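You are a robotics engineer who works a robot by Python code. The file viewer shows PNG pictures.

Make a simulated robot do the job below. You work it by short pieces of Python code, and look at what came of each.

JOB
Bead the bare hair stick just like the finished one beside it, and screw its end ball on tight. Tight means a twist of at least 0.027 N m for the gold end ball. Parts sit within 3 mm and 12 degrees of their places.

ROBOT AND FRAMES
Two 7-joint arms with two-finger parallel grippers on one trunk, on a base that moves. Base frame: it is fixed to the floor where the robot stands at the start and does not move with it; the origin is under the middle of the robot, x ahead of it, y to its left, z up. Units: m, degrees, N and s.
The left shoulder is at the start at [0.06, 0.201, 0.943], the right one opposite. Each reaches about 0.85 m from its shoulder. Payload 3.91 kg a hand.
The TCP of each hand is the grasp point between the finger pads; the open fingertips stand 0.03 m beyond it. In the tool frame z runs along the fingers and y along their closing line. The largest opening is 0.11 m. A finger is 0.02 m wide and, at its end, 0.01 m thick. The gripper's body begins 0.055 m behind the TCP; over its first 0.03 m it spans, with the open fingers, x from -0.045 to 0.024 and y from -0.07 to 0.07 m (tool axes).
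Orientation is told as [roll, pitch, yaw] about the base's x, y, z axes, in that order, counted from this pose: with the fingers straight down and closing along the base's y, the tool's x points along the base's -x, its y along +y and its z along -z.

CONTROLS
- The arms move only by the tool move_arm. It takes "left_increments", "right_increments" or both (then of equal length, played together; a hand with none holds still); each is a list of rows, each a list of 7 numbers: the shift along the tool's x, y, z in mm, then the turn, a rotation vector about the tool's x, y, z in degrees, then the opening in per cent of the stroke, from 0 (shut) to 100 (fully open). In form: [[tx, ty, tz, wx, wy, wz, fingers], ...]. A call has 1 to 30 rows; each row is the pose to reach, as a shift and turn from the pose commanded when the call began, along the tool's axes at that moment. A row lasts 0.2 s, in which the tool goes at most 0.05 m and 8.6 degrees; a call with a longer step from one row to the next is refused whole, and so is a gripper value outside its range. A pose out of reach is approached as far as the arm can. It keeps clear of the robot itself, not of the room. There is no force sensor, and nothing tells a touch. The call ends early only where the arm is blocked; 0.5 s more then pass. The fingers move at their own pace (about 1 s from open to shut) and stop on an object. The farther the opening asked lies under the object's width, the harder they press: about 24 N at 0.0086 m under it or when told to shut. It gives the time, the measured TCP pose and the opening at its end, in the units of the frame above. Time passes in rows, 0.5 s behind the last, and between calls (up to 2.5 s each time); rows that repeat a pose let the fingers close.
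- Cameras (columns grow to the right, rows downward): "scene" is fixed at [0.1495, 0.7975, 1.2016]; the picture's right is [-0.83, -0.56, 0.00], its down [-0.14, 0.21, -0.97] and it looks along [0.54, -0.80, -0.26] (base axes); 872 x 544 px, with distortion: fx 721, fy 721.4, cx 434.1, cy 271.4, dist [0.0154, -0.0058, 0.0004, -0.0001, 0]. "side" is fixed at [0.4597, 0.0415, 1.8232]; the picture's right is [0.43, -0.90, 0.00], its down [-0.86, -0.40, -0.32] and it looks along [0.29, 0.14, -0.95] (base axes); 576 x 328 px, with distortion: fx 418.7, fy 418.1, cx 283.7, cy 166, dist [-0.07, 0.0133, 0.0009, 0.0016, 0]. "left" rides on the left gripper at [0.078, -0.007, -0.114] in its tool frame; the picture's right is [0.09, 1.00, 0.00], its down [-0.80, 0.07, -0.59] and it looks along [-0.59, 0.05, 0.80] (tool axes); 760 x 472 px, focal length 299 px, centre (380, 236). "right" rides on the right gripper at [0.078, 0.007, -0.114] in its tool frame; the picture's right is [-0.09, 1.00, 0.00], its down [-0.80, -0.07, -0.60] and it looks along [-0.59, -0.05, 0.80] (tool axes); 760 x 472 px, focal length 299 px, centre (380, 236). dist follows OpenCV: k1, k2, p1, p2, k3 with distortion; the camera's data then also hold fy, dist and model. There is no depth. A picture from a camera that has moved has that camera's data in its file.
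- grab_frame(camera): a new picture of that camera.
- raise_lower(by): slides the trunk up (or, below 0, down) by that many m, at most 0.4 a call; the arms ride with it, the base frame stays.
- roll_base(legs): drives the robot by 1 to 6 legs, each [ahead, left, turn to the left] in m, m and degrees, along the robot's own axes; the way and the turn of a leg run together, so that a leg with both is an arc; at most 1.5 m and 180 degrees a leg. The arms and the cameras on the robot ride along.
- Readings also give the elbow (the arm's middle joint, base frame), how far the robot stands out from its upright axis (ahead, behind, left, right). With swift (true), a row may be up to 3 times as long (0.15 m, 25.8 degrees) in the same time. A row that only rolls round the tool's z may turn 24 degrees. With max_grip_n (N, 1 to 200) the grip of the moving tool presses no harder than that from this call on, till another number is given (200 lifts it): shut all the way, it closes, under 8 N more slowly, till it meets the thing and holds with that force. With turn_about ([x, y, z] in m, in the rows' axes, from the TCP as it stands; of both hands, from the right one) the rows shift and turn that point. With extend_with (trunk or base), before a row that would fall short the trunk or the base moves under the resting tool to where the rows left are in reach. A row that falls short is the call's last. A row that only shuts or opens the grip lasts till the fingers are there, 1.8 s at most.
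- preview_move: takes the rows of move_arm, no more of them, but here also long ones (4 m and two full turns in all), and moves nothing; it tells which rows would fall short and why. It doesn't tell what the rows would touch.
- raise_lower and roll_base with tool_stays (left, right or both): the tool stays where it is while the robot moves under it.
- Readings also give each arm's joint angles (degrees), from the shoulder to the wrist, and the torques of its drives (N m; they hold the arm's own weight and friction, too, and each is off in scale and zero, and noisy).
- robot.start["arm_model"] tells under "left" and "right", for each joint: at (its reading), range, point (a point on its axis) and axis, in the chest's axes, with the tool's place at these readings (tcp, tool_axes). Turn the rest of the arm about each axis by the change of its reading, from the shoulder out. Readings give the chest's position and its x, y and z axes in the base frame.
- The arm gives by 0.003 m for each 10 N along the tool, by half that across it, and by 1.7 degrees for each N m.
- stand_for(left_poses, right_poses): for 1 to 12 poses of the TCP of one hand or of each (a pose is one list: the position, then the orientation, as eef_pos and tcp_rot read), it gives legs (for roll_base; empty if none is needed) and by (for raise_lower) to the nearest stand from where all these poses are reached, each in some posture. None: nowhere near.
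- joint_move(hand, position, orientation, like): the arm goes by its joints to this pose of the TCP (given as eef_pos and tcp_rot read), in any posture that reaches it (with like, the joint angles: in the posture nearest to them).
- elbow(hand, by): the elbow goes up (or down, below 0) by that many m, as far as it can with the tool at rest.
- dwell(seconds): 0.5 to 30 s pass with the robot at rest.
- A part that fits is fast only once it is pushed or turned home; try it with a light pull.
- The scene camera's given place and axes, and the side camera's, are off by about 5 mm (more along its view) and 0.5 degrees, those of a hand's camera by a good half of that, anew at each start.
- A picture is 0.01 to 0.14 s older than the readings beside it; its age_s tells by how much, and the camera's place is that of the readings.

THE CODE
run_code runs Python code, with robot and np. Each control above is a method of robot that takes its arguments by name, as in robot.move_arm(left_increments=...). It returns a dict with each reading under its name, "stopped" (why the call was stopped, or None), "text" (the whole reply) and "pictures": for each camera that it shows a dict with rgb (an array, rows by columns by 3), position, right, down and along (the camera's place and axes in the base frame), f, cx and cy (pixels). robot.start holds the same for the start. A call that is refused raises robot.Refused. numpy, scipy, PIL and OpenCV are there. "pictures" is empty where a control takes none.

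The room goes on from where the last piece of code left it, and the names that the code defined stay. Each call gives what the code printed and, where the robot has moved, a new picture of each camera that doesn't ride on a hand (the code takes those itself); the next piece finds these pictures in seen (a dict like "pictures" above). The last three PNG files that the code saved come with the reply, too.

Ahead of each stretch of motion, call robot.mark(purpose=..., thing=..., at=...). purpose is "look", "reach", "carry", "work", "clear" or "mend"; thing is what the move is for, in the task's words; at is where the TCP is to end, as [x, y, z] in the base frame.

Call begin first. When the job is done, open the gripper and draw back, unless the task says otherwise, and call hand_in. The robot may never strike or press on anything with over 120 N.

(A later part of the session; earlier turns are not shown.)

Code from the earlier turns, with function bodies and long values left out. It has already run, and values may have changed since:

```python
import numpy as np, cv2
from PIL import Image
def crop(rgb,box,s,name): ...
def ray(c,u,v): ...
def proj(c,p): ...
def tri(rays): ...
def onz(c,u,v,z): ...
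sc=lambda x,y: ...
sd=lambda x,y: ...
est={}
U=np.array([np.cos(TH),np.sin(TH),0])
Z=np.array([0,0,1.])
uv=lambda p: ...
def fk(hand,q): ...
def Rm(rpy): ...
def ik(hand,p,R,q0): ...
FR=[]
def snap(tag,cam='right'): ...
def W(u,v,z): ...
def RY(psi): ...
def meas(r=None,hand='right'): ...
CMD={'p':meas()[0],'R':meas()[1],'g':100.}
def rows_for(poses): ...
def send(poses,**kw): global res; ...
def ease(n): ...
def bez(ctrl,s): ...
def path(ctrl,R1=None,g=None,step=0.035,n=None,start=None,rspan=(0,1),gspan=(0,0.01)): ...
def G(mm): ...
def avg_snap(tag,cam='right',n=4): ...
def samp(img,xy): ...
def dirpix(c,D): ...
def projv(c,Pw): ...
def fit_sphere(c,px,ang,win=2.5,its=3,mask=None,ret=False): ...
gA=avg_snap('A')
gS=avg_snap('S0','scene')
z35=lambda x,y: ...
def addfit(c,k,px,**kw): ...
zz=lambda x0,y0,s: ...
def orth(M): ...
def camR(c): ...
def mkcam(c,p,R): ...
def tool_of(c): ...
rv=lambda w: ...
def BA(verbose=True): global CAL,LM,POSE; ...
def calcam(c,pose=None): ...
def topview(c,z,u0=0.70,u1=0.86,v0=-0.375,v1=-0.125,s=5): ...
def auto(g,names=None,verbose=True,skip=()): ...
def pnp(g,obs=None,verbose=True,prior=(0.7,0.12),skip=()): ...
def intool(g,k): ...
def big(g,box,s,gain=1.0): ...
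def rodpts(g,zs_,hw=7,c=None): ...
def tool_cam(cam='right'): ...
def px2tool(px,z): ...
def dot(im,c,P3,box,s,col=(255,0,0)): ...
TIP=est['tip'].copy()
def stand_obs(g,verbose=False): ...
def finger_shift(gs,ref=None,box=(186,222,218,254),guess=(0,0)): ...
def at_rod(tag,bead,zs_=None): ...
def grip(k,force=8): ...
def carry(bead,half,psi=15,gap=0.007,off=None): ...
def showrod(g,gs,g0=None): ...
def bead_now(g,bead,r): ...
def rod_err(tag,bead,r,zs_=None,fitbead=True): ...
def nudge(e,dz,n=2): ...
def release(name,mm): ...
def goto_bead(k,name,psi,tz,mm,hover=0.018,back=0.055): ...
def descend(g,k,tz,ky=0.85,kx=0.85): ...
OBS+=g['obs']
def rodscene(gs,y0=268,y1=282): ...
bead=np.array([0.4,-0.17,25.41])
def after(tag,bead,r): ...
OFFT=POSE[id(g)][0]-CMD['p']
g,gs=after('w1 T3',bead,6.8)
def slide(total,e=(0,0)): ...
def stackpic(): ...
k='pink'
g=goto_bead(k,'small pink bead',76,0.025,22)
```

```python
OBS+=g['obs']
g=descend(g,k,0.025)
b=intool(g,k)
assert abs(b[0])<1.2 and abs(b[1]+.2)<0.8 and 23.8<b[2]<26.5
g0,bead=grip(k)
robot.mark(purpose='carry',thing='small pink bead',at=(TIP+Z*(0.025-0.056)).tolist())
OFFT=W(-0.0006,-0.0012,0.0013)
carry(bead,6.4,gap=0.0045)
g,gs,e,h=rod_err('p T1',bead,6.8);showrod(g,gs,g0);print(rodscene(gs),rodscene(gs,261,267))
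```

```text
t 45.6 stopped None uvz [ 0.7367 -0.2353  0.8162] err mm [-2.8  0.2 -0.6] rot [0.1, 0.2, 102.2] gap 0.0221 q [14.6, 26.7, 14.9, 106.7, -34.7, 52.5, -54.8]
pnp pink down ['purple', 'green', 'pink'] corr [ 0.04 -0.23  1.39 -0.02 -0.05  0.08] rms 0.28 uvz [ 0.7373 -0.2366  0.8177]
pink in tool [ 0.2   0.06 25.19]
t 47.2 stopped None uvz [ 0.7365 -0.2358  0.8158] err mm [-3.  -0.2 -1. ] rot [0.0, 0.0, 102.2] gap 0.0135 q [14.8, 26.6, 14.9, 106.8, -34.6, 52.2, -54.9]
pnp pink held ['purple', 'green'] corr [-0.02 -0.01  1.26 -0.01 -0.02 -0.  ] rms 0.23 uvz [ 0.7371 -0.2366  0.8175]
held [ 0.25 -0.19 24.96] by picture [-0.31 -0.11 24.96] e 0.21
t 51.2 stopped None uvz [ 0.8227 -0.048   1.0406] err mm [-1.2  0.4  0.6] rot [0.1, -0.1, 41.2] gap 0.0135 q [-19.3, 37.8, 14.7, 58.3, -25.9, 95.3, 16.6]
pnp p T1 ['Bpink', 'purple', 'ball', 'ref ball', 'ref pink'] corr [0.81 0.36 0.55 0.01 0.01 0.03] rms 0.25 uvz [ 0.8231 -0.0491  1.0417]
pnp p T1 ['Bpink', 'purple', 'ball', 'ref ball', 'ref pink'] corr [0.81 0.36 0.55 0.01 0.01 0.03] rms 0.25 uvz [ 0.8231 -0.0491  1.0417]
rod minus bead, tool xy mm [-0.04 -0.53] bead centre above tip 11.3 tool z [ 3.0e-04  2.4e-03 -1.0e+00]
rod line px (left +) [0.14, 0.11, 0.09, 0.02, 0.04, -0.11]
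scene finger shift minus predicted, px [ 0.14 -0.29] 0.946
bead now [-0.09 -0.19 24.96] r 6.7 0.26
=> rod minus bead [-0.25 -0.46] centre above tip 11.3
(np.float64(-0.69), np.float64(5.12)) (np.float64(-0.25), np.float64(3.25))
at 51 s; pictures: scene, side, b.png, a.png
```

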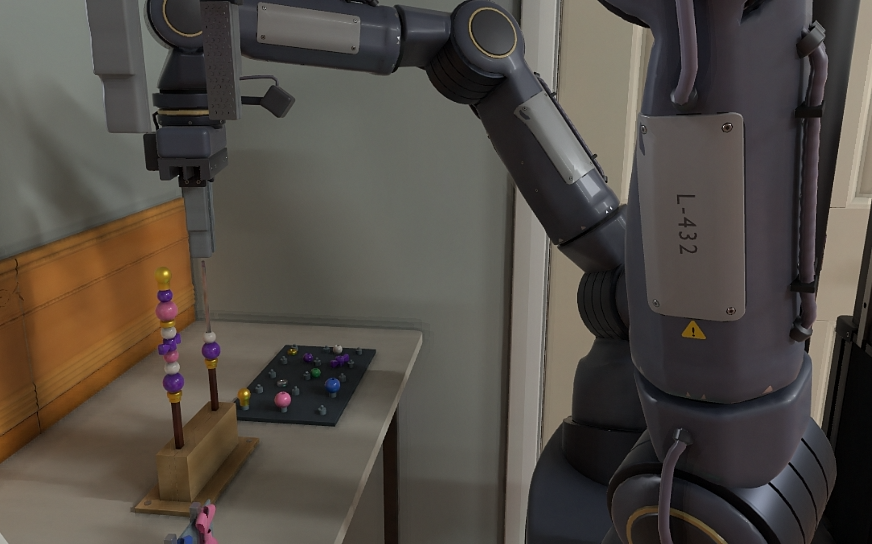

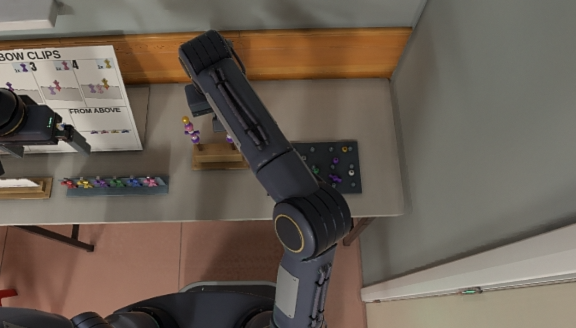

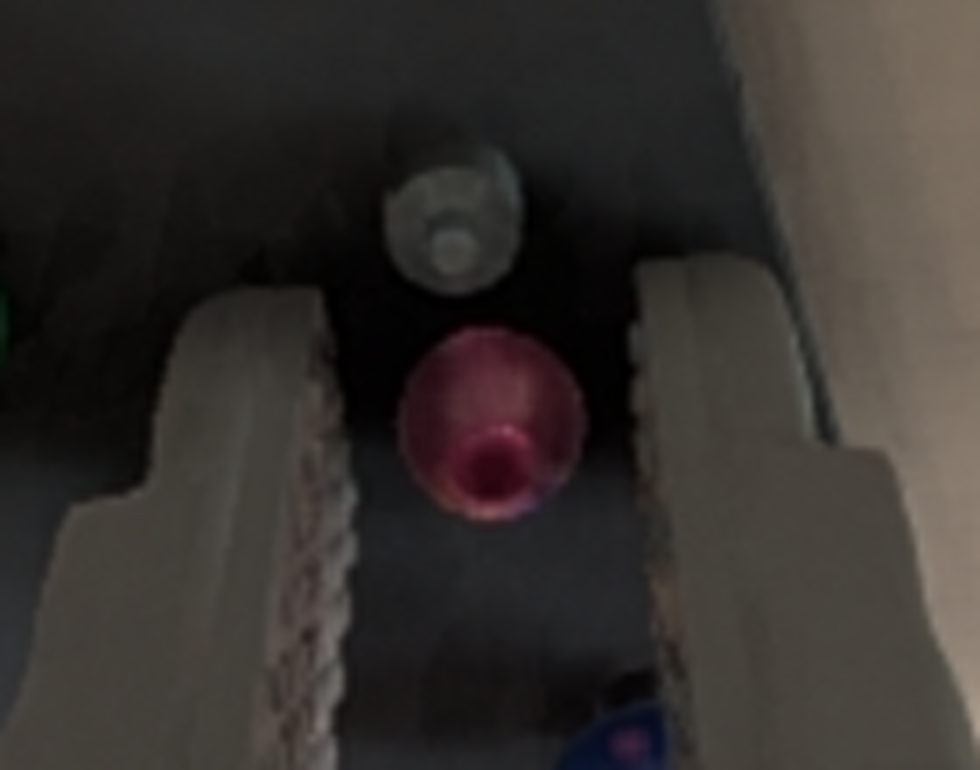

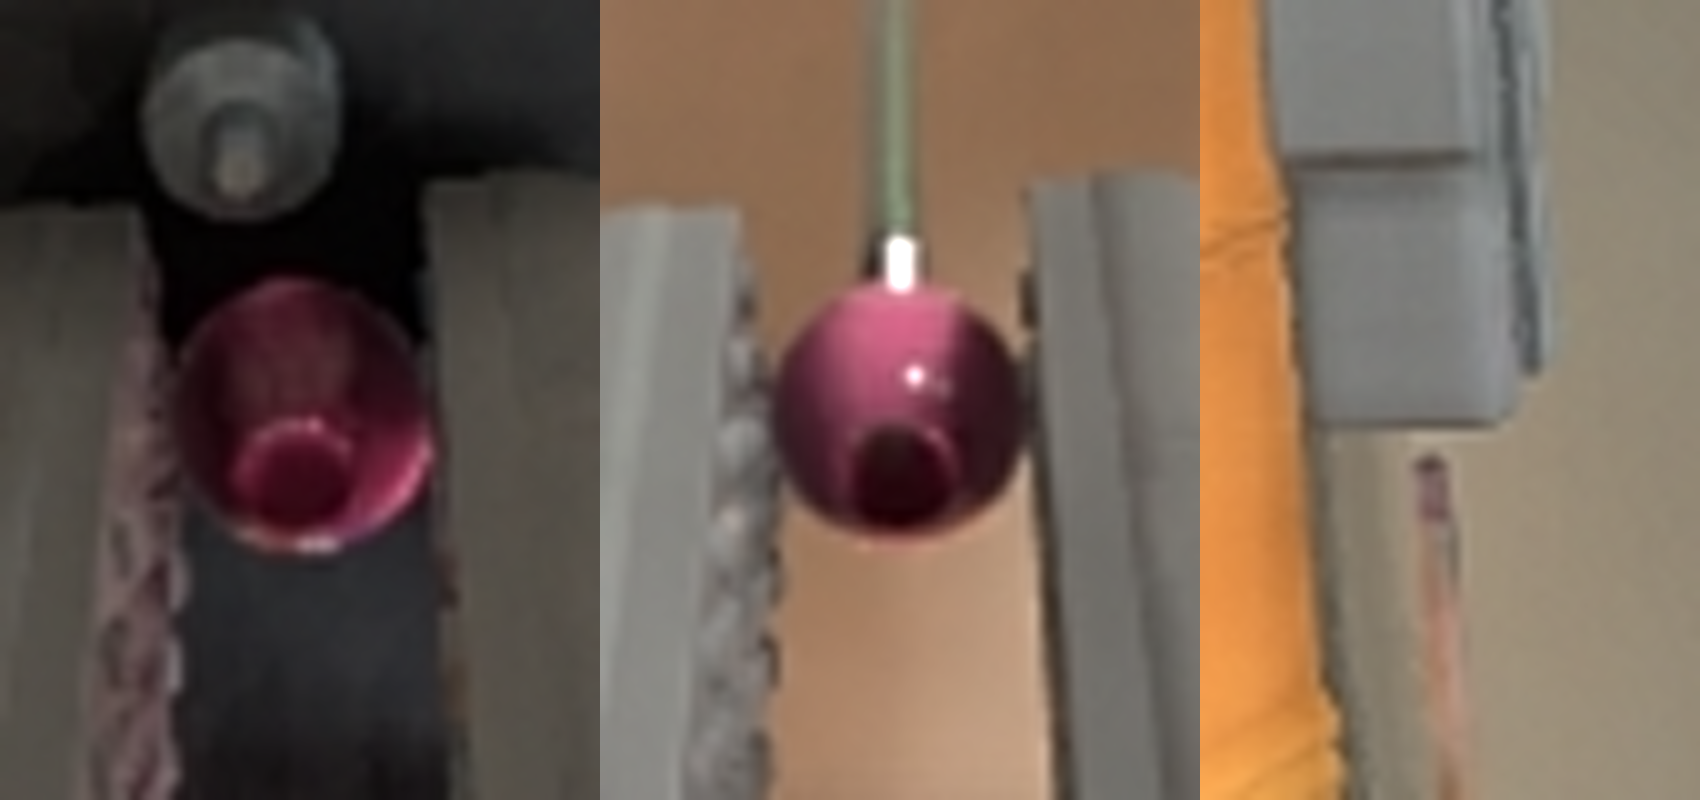

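```python
slide((POSE[id(g)][0][2]-0.974)*1000,(-0.25,-0.4))
g,gs=after('p T3',bead,6.8)
```

```text
t 53.4 stopped None uvz [ 0.8225 -0.0504  0.9738] err mm [-1.7 -1.7  1.5] rot [0.1, -0.1, 41.2] gap 0.0135 q [-15.5, 38.5, 15.5, 69.3, -27.2, 84.1, 18.7]
bead now [-0.09 -0.17 24.96] r 6.74 0.33
at 53 s; pictures: scene, side, a.png
```

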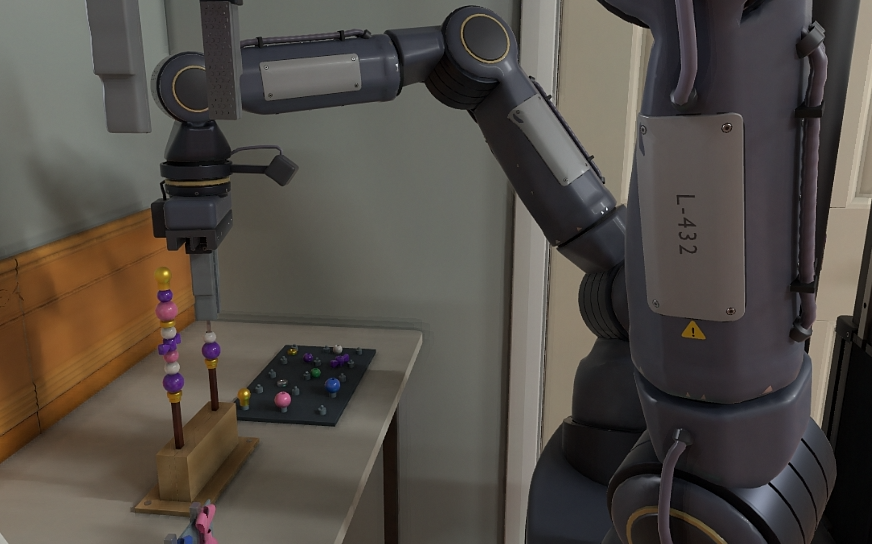

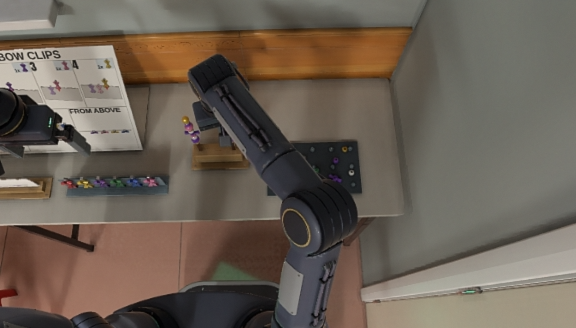

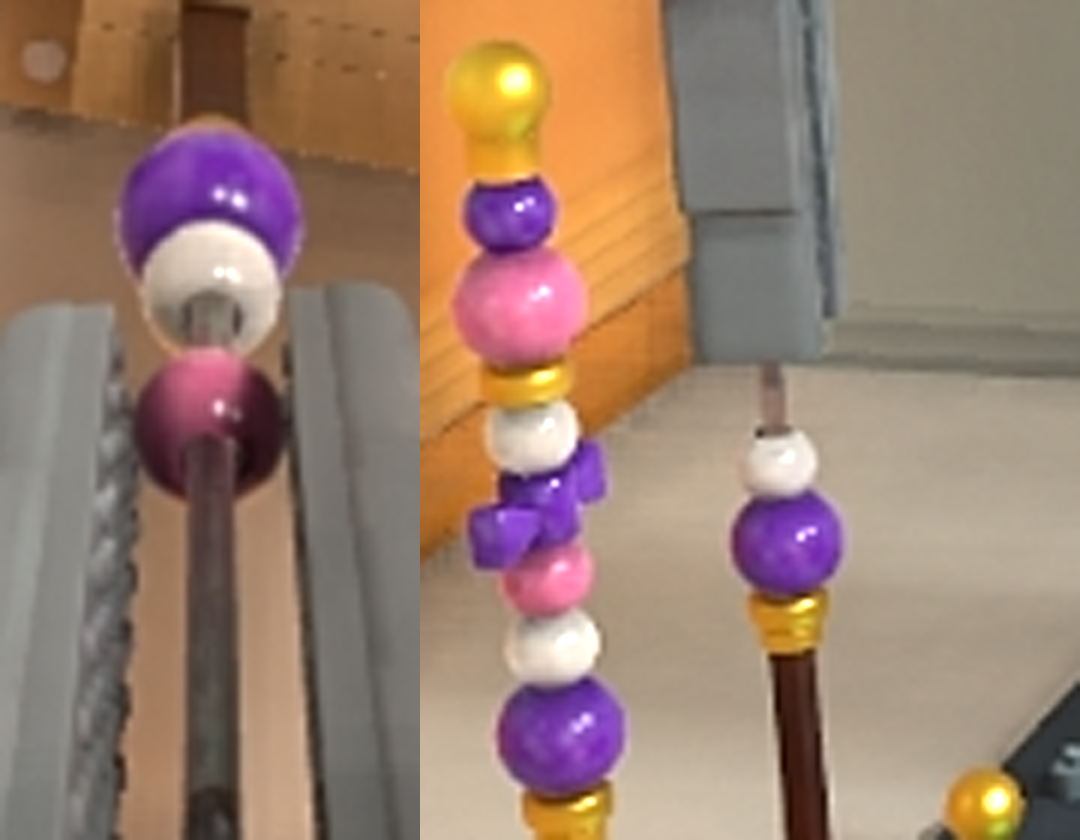

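```python
byt={f['tag']:f for f in FR}
def tv(f,z,uc,vc,h=0.028,s=9,gain=1.5):
    im=topview(calcam(f),z,uc-h,uc+h,vc-h,vc+h,s);im=np.clip(im*gain,0,255).astype(np.uint8)[:500,:500].copy()
    cv2.drawMarker(im,(int(h*1000*s),int(h*1000*s)),(0,255,0),cv2.MARKER_CROSS,20,1);return im
Image.fromarray(np.hstack([tv(byt[t],0.7985,0.7525,-0.3068) for t in('A','pink hover','B')])).save('a.png')
Image.fromarray(np.hstack([tv(byt[t],0.9465,0.8237,0.0346,gain=1.2) for t in('R0','T1','T5')])).save('b.png')
print(tri([ray(calcam(gS),*zz(230,335,8)(881,203)),ray(calcam(gA),*z35(390,147))]))
print(uv(tri([ray(calcam(gS),*zz(230,335,8)(881,203)),ray(calcam(gA),*z35(390,147))])[0]))
for nm,px in {'spacer':(240,975),'Bpurple':(236,892),'white':(225,790),'pink':(219,708),'bow':(208,625),'white2':(201,543),'spacer2':(196,478),'Bpink':(186,392),'purple':(176,285),'neckbottom':(168,238),'ball':(159,141)}.items():
    o,d=ray(calcam(gS),*zz(140,255,7)(*px));c=est['ref ball'];t=((c-o)[:2]@d[:2])/(d[:2]@d[:2]);print(nm,uv(o+d*t))
```

```text
(array([0.81020222, 0.05962213, 0.79277012]), [np.float64(0.00014266194686138122), np.float64(0.00014266194686125678)])
[ 0.7522 -0.3068  0.7928]
spacer [0.8239 0.0349 0.8924]
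Bpurple [0.8234 0.0346 0.9048]
white [0.8235 0.0346 0.92  ]
pink [0.8233 0.0345 0.932 ]
bow [0.8236 0.0347 0.9442]
white2 [0.8234 0.0346 0.956 ]
spacer2 [0.8232 0.0345 0.9653]
Bpink [0.8234 0.0346 0.9776]
purple [0.8233 0.0345 0.9927]
neckbottom [0.8237 0.0347 0.9993]
ball [0.8236 0.0347 1.0127]
at 53 s; pictures: a.png, b.png
```

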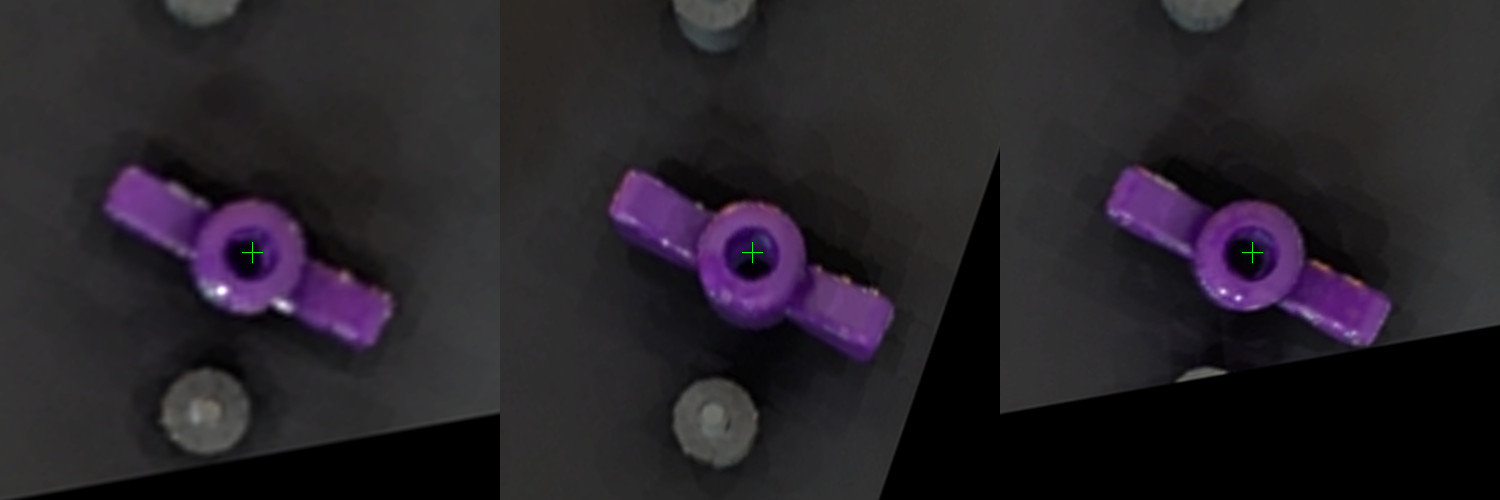

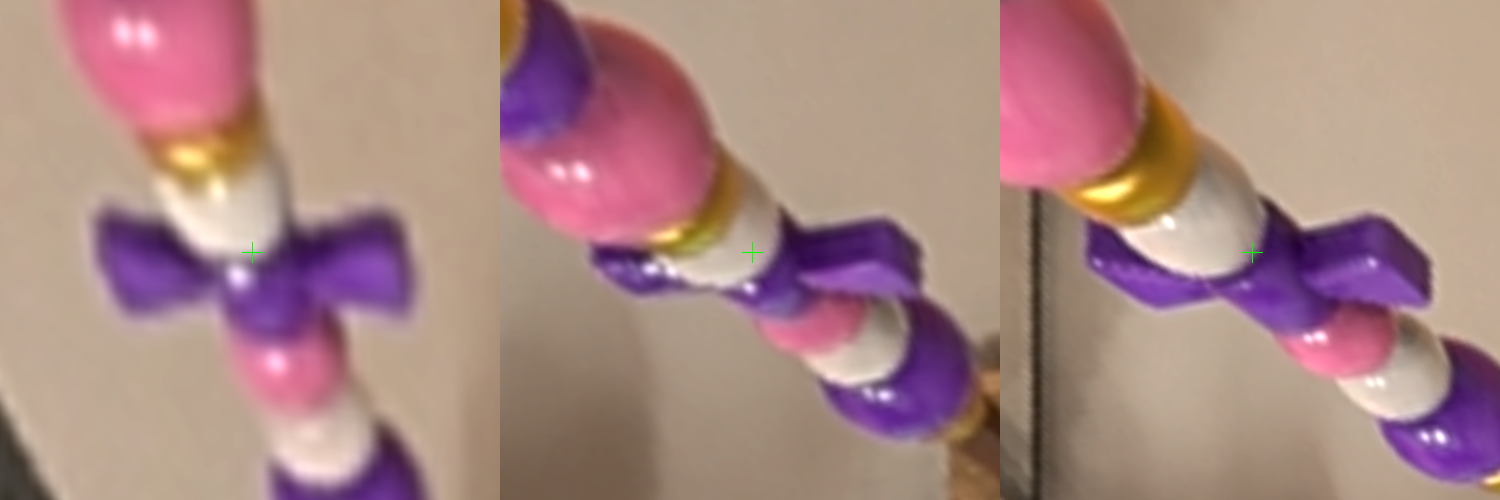

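```python
est['bow']=W(0.7522,-0.3067,0.7928)
release('small pink bead',44)
k='bow'
g=goto_bead(k,'purple bow bead',-27.4,0.025,44)
stackpic()
Image.fromarray(big(g,(260,100,500,280),4,1.4)).save('b.png')
```

```text
t 54.1 stopped None uvz [ 0.8225 -0.0503  0.974 ] err mm [-1.7 -1.6  1.7] rot [0.1, 0.0, 41.2] gap 0.0445 q [-15.5, 38.5, 15.5, 69.2, -27.2, 84.2, 18.7]
[[-15.0, 4.0, -27.0], [-32.0, 17.0, -22.0], [-46.0, 41.0, -18.0], [-56.0, 72.0, -16.0]]
t 58.0 stopped None uvz [ 0.7537 -0.3055  0.8358] err mm [-0.6  0.   1.7] rot [-0.1, 0.0, -1.2] gap 0.0445 q [9.8, 24.8, -2.0, 98.9, -23.3, 54.5, 28.9]
pnp bow hover ['Bpink', 'Bblue', 'white2', 'purple', 'green', 'ball'] corr [ 0.68 -1.09  0.14 -0.   -0.06  0.  ] rms 0.49 uvz [ 0.7535 -0.3069  0.8361]
bow in tool [ 1.23 -0.36 43.3 ]
rod (np.float64(-0.38), np.float64(4.5)) (np.float64(-0.56), np.float64(4.38))
at 58 s; pictures: scene, side, a.png, b.png
```

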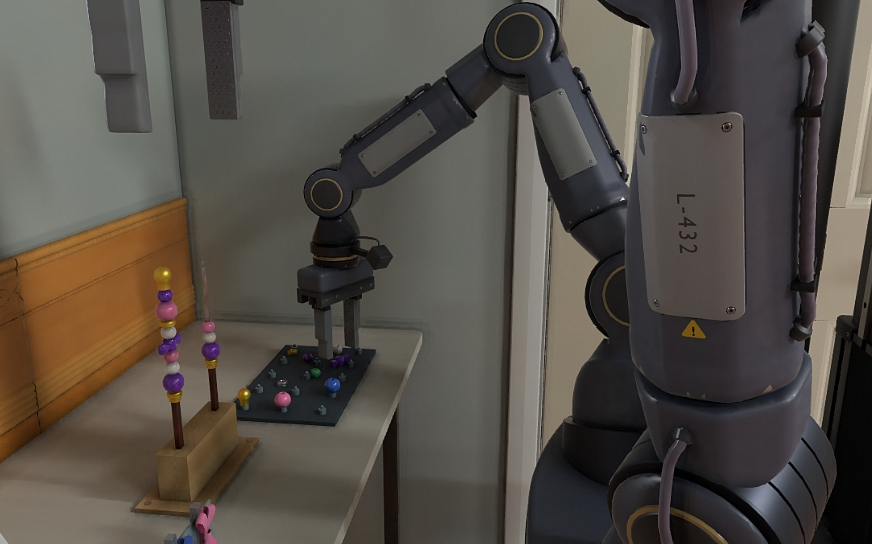

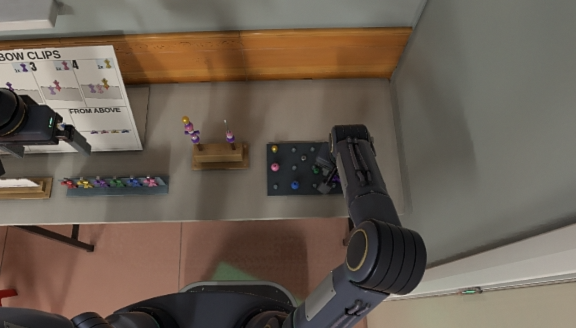

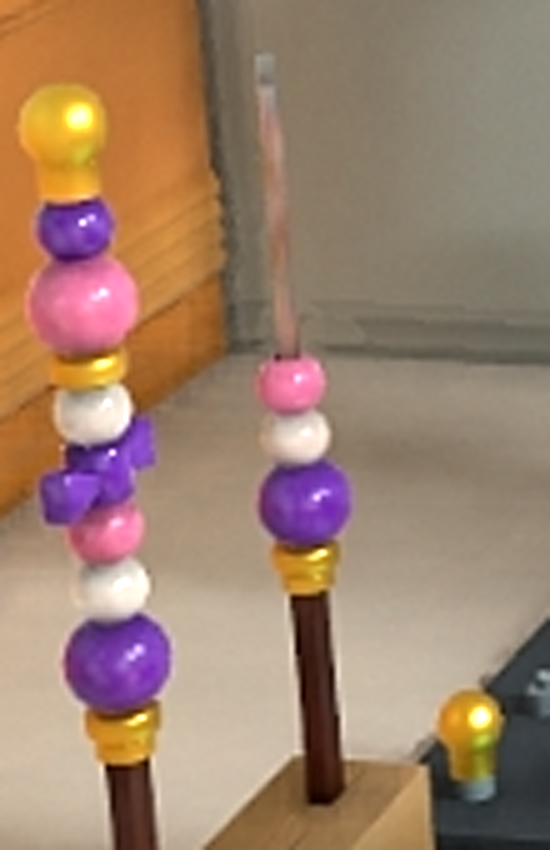

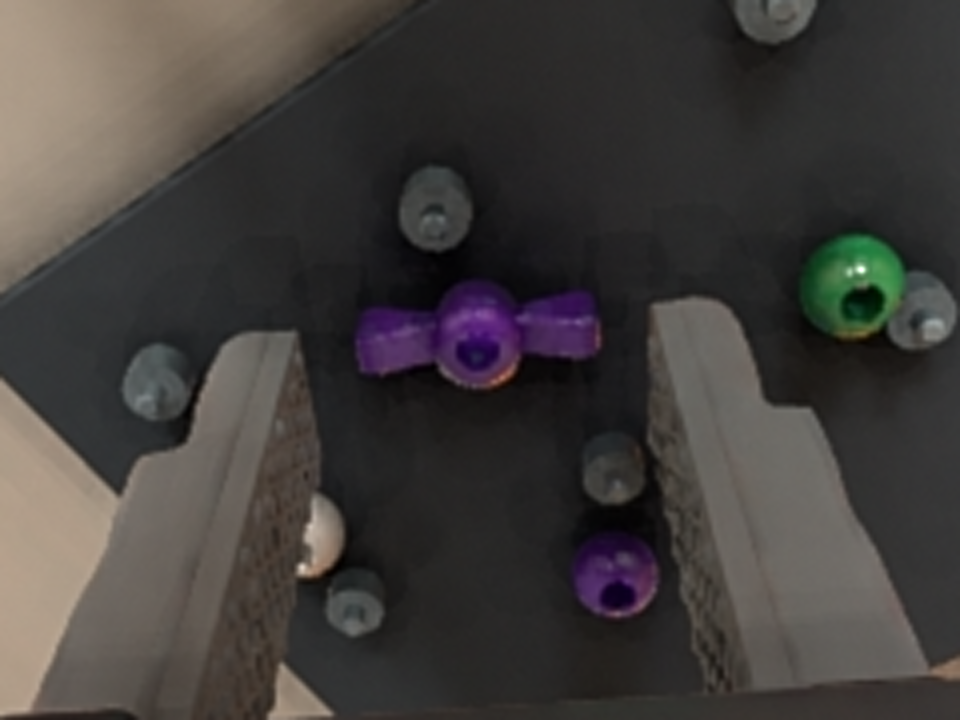

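```python
OBS+=g['obs']
g=descend(g,k,0.0253)
b=intool(g,k)
assert abs(b[0])<1.5 and abs(b[1]+.2)<1.0 and 24<b[2]<26.8
send([(CMD['p'],CMD['R'],0.)],max_grip_n=8)
g0=avg_snap('bow held');pnp(g0);bead=intool(g0,k);print(bead)
def tooltop(g,z,h=0.022,s=20,gain=1.8):
    xs=np.arange(h,-h,-0.001/s)[:int(2*h*1000*s)];ys=np.arange(-h,h,0.001/s)[:int(2*h*1000*s)]
    Pw=xs[:,None,None]*np.array([1.,0,0])+ys[None,:,None]*np.array([0,1.,0])+Z*z
    xy=projv(tool_cam(),Pw).astype(np.float32)
    im=np.clip(cv2.remap(g['rgbf'],xy[...,0],xy[...,1],cv2.INTER_CUBIC)*gain,0,255).astype(np.uint8)
    c=int(h*1000*s);cv2.drawMarker(im,(c,c),(0,255,0),cv2.MARKER_CROSS,16,1);cv2.circle(im,(c,c),int(2.75*s),(0,255,0),1);return im
Image.fromarray(tooltop(g0,bead[2]/1000-0.006)).save('a.png')
```

```text
t 59.1 stopped None uvz [ 0.7538 -0.3044  0.8163] err mm [0.5 0.7 0.2] rot [-0.1, 0.1, -1.2] gap 0.0445 q [10.2, 26.7, -2.6, 100.0, -23.8, 51.3, 29.4]
pnp bow down ['Bblue', 'white2', 'green'] corr [-0.31 -1.45  0.55 -0.01 -0.02  0.05] rms 0.2 uvz [ 0.7524 -0.3058  0.8168]
bow in tool [-0.26 -0.87 24.02]
t 60.6 stopped None uvz [ 0.7536 -0.3042  0.8167] err mm [0.3 0.9 0.6] rot [-0.1, 0.4, -1.2] gap 0.0335 q [10.2, 26.7, -2.6, 99.9, -23.7, 51.6, 29.3]
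pnp bow held ['Bblue', 'green'] corr [-0.01 -1.14  0.45 -0.   -0.01  0.03] rms 0.24 uvz [ 0.7527 -0.306   0.8171]
[-1.000e-02 -8.300e-01  2.433e+01]
at 61 s; pictures: scene, side, b.png, a.png
```

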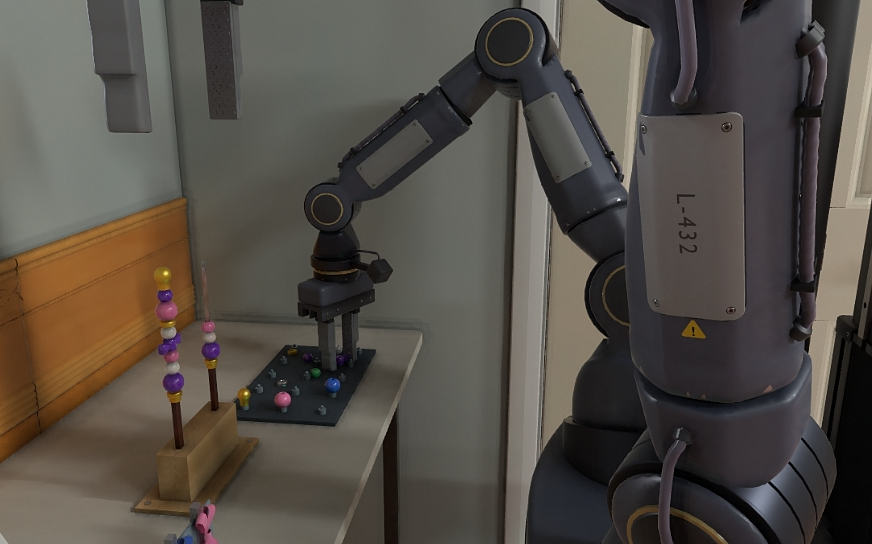

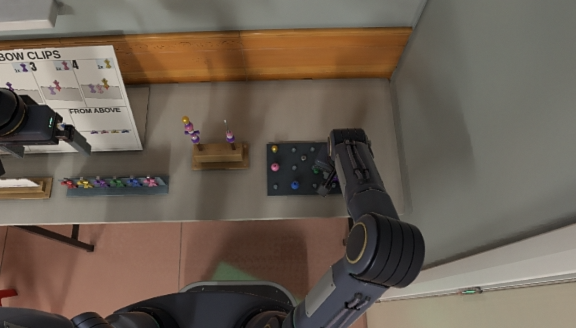

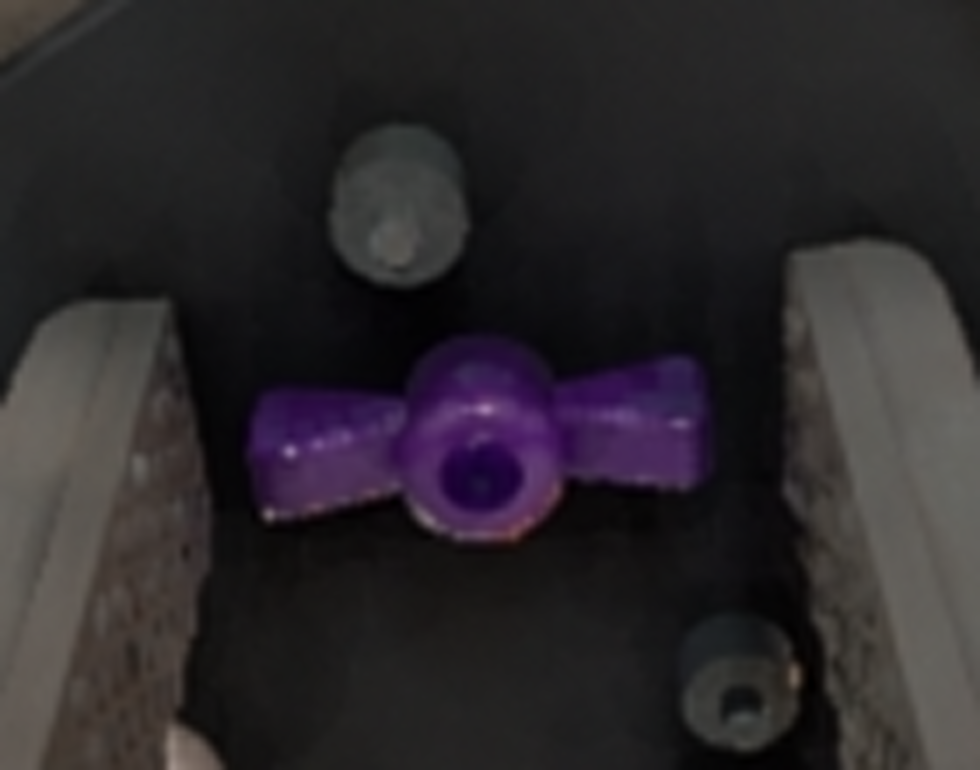

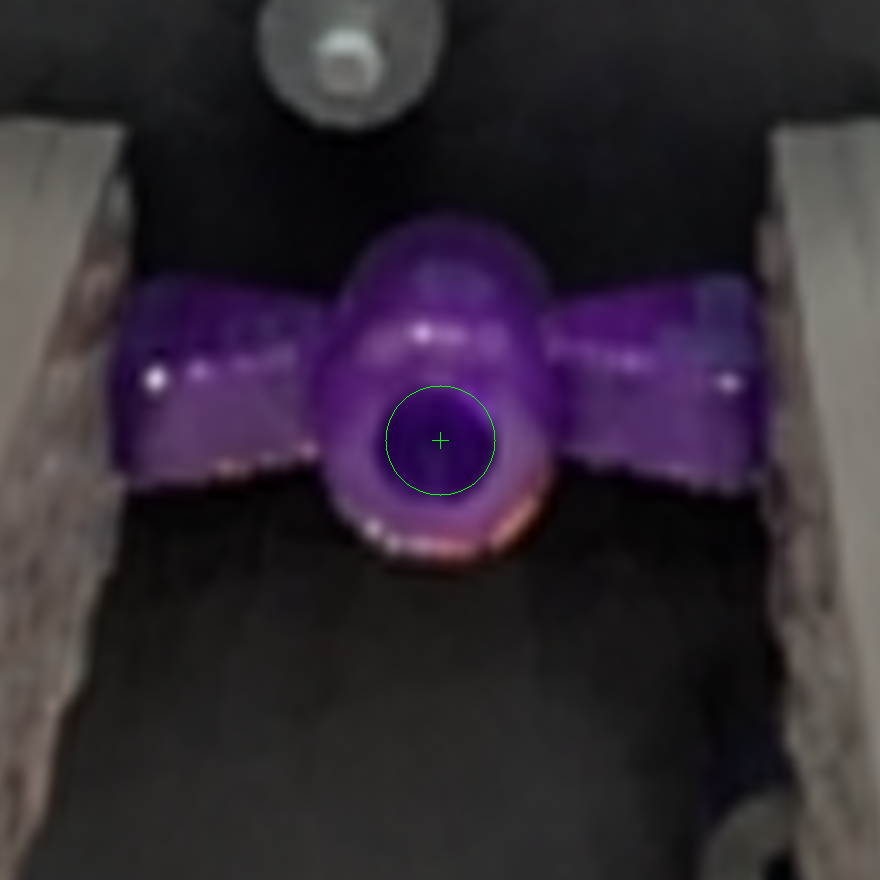

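```python
bead=np.array([-0.15,-0.2,24.35])
robot.mark(purpose='carry',thing='purple bow bead',at=(np.r_[TIP[:2],0.969]).tolist())
OFFT=W(-0.0007,-0.0010,0.0014)
carry(bead,6.0,psi=0.2,gap=0.005)
g,gs,e,h=rod_err('bow T1',bead,6.8,fitbead=False);print(rodscene(gs),rodscene(gs,261,267))
Image.fromarray(np.hstack([tooltop(g,bead[2]/1000-0.006,gain=1.4),big(gs,(175,215,235,295),11,1.7)])).save('a.png')
```

```text
t 65.4 stopped None uvz [ 0.8216 -0.0485  1.0392] err mm [-2.5 -0.1 -0.2] rot [-0.2, 0.0, 26.2] gap 0.0335 q [-20.2, 37.8, 13.2, 58.5, -25.4, 95.0, 31.2]
pnp bow T1 ['Bpink', 'Bblue', 'white2', 'ball', 'ref ball', 'ref pink'] corr [ 0.84 -0.07  0.43 -0.01 -0.04  0.12] rms 0.54 uvz [ 0.8229 -0.0488  1.0392]
pnp bow T1 ['Bpink', 'Bblue', 'white2', 'ball', 'ref ball', 'ref pink'] corr [ 0.84 -0.07  0.43 -0.01 -0.04  0.12] rms 0.54 uvz [ 0.8229 -0.0488  1.0392]
rod minus bead, tool xy mm [-0.6  -0.49] bead centre above tip 9.4 tool z [-7.0e-04 -3.9e-03 -1.0e+00]
rod line px (left +) [-0.87, 0.11, -0.17, -0.19, -0.32, -0.31]
scene finger shift minus predicted, px [-2.69  2.22] 0.693
=> rod minus bead [-0.6  -0.35] centre above tip 9.4
(np.float64(-0.31), np.float64(5.62)) (np.float64(-0.38), np.float64(3.5))
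at 65 s; pictures: scene, side, a.png
```

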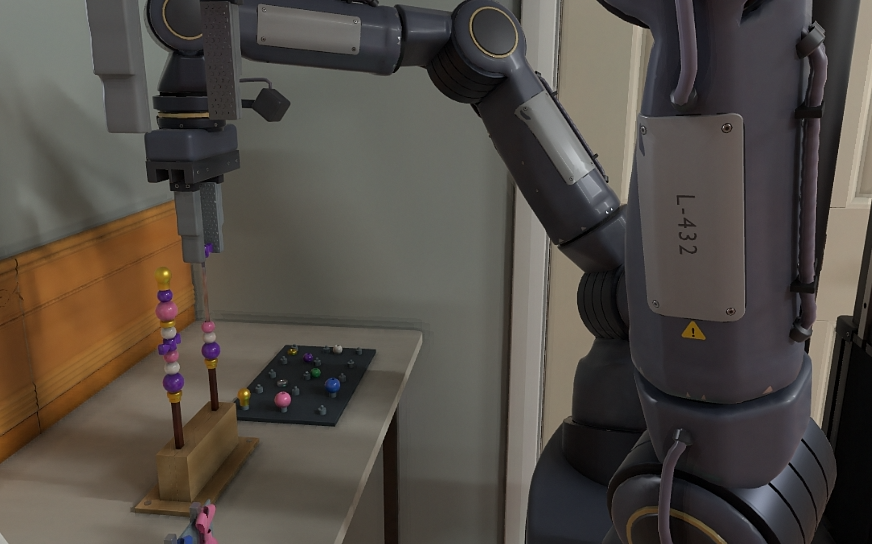

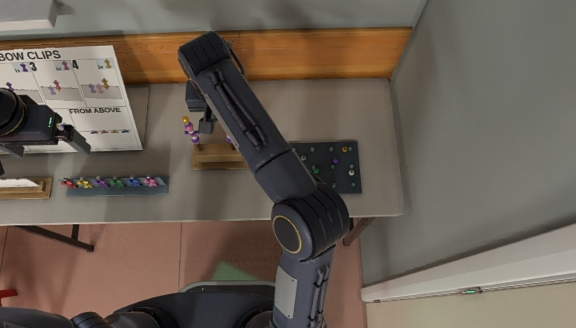

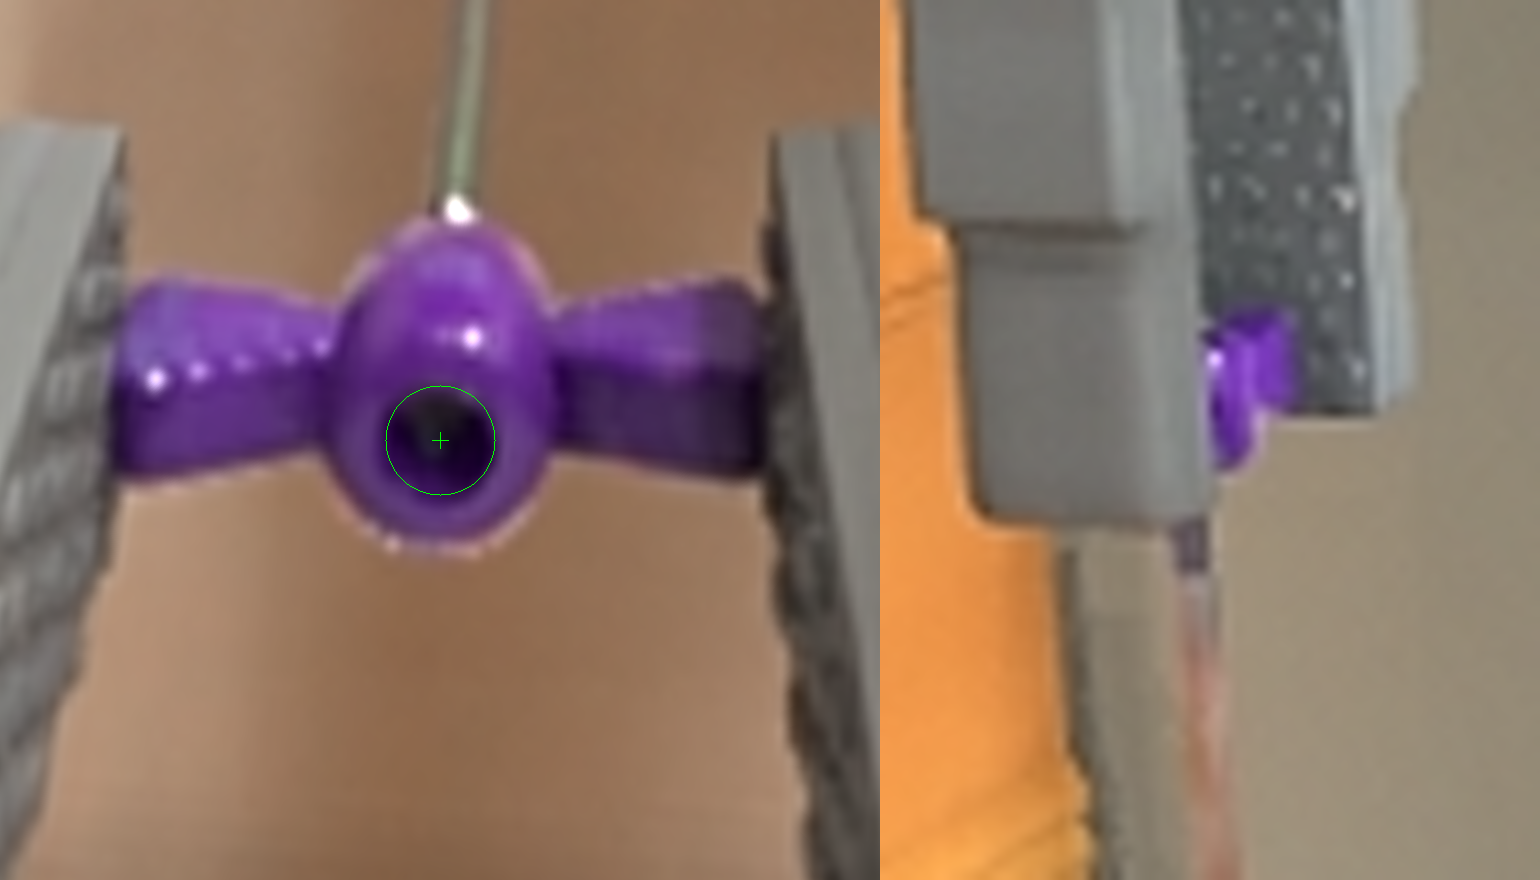

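```python
zb_=POSE[id(g)][0][2]-bead[2]/1000
slide((zb_-0.9448)*1000,(-0.75,-0.35))
g=avg_snap('bow T3');gs=avg_snap('bow T3s','scene');pnp(g,obs=stand_obs(g));print('bow z',POSE[id(g)][0][2]-bead[2]/1000)
Image.fromarray(np.hstack([tooltop(g,bead[2]/1000-0.006,gain=1.4),big(gs,(150,270,250,380),8,1.7)])).save('a.png')
```

```text
t 67.5 stopped None uvz [ 0.8236 -0.0483  0.9717] err mm [-1.3  0.5  2.4] rot [-0.2, 0.0, 26.2] gap 0.0335 q [-17.5, 38.6, 12.1, 69.2, -25.6, 83.6, 32.7]
pnp bow T3 ['Bpink', 'Bblue', 'white2', 'ball', 'ref pink'] corr [ 1.02 -0.67 -0.12 -0.01  0.08  0.08] rms 0.31 uvz [ 0.8243 -0.0502  0.9709]
bow z 0.9465180610288959
at 68 s; pictures: scene, side, a.png
```

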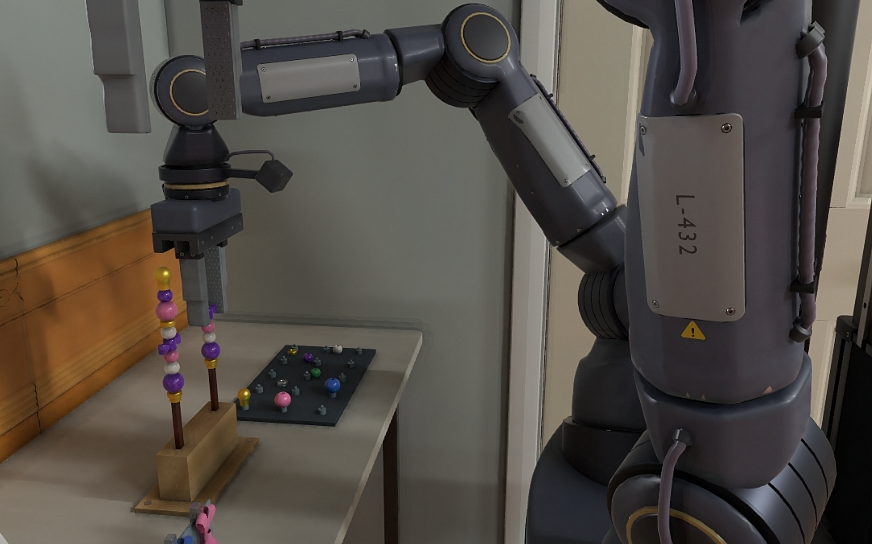

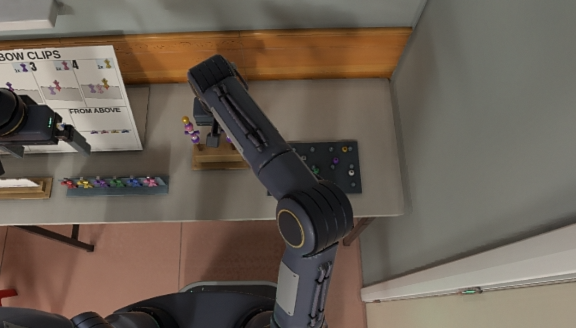

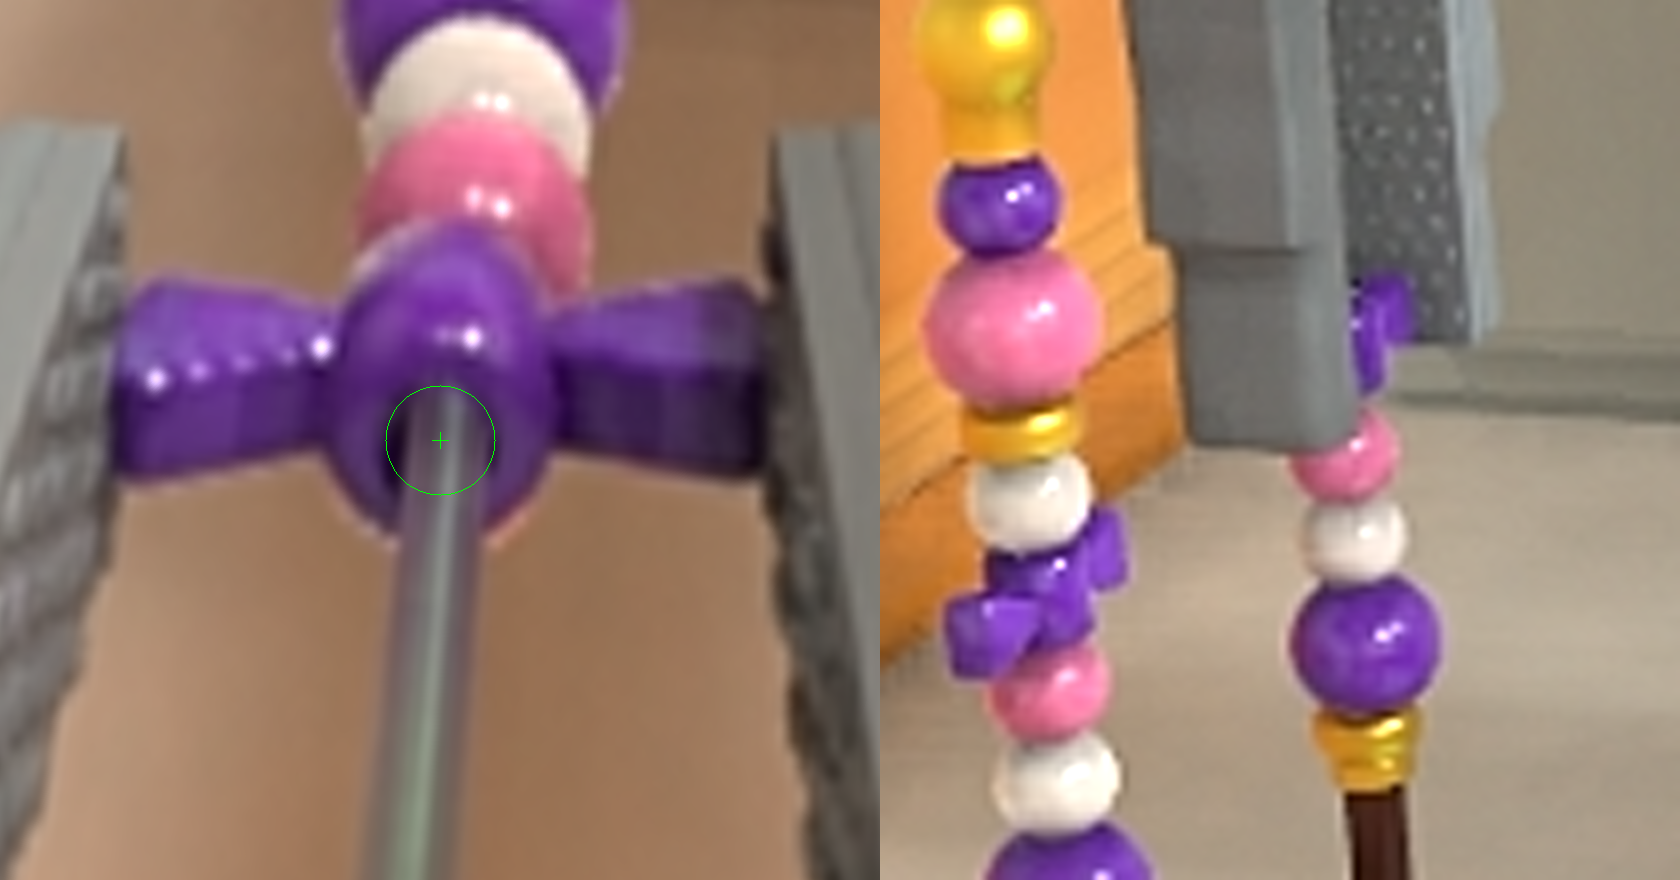

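```python
t=CMD['p']+W(-0.0004,0.0004,-0.0019)
send([(t,CMD['R'],0.)])
release('purple bow bead',44)
gb=avg_snap('bow rel')
k='white2'
OFFM=W(-0.0012,-0.0008,0.0014)
g=goto_bead(k,'white bead',-4,0.025,22)
stackpic()
Image.fromarray(big(g,(260,100,500,280),4,1.4)).save('b.png')
Image.fromarray(tooltop(gb,0.02,h=0.03,s=12,gain=1.4)).save('c.png')
```

```text
t 68.2 stopped None uvz [ 0.8236 -0.048   0.9686] err mm [-0.9  0.3  1.2] rot [-0.2, 0.0, 26.2] gap 0.0335 q [-17.5, 38.6, 12.1, 69.5, -25.6, 83.1, 32.8]
t 69.0 stopped None uvz [ 0.8236 -0.0478  0.9688] err mm [-0.9  0.5  1.4] rot [-0.2, 0.1, 26.2] gap 0.0436 q [-17.5, 38.7, 12.1, 69.4, -25.6, 83.2, 32.8]
[[-14.0, 5.0, -32.0], [-26.0, 23.0, -26.0], [-35.0, 48.0, -22.0], [-41.0, 78.0, -19.0]]
t 73.1 stopped None uvz [ 0.7656 -0.3496  0.8352] err mm [-2.4 -0.8  0.8] rot [0.1, -0.1, 22.3] gap 0.0217 q [17.7, 26.5, 1.6, 93.0, -23.9, 56.8, 0.0]
pnp white2 hover ['Bblue', 'white2', 'green', 'ball'] corr [ 0.5  -0.45  0.69  0.01 -0.03 -0.  ] rms 0.39 uvz [ 0.7656 -0.3501  0.8358]
white2 in tool [-1.    0.51 43.04]
rod (np.float64(1.25), np.float64(4.0)) (np.float64(0.75), np.float64(5.0))
at 73 s; pictures: scene, side, a.png, b.png, c.png
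```

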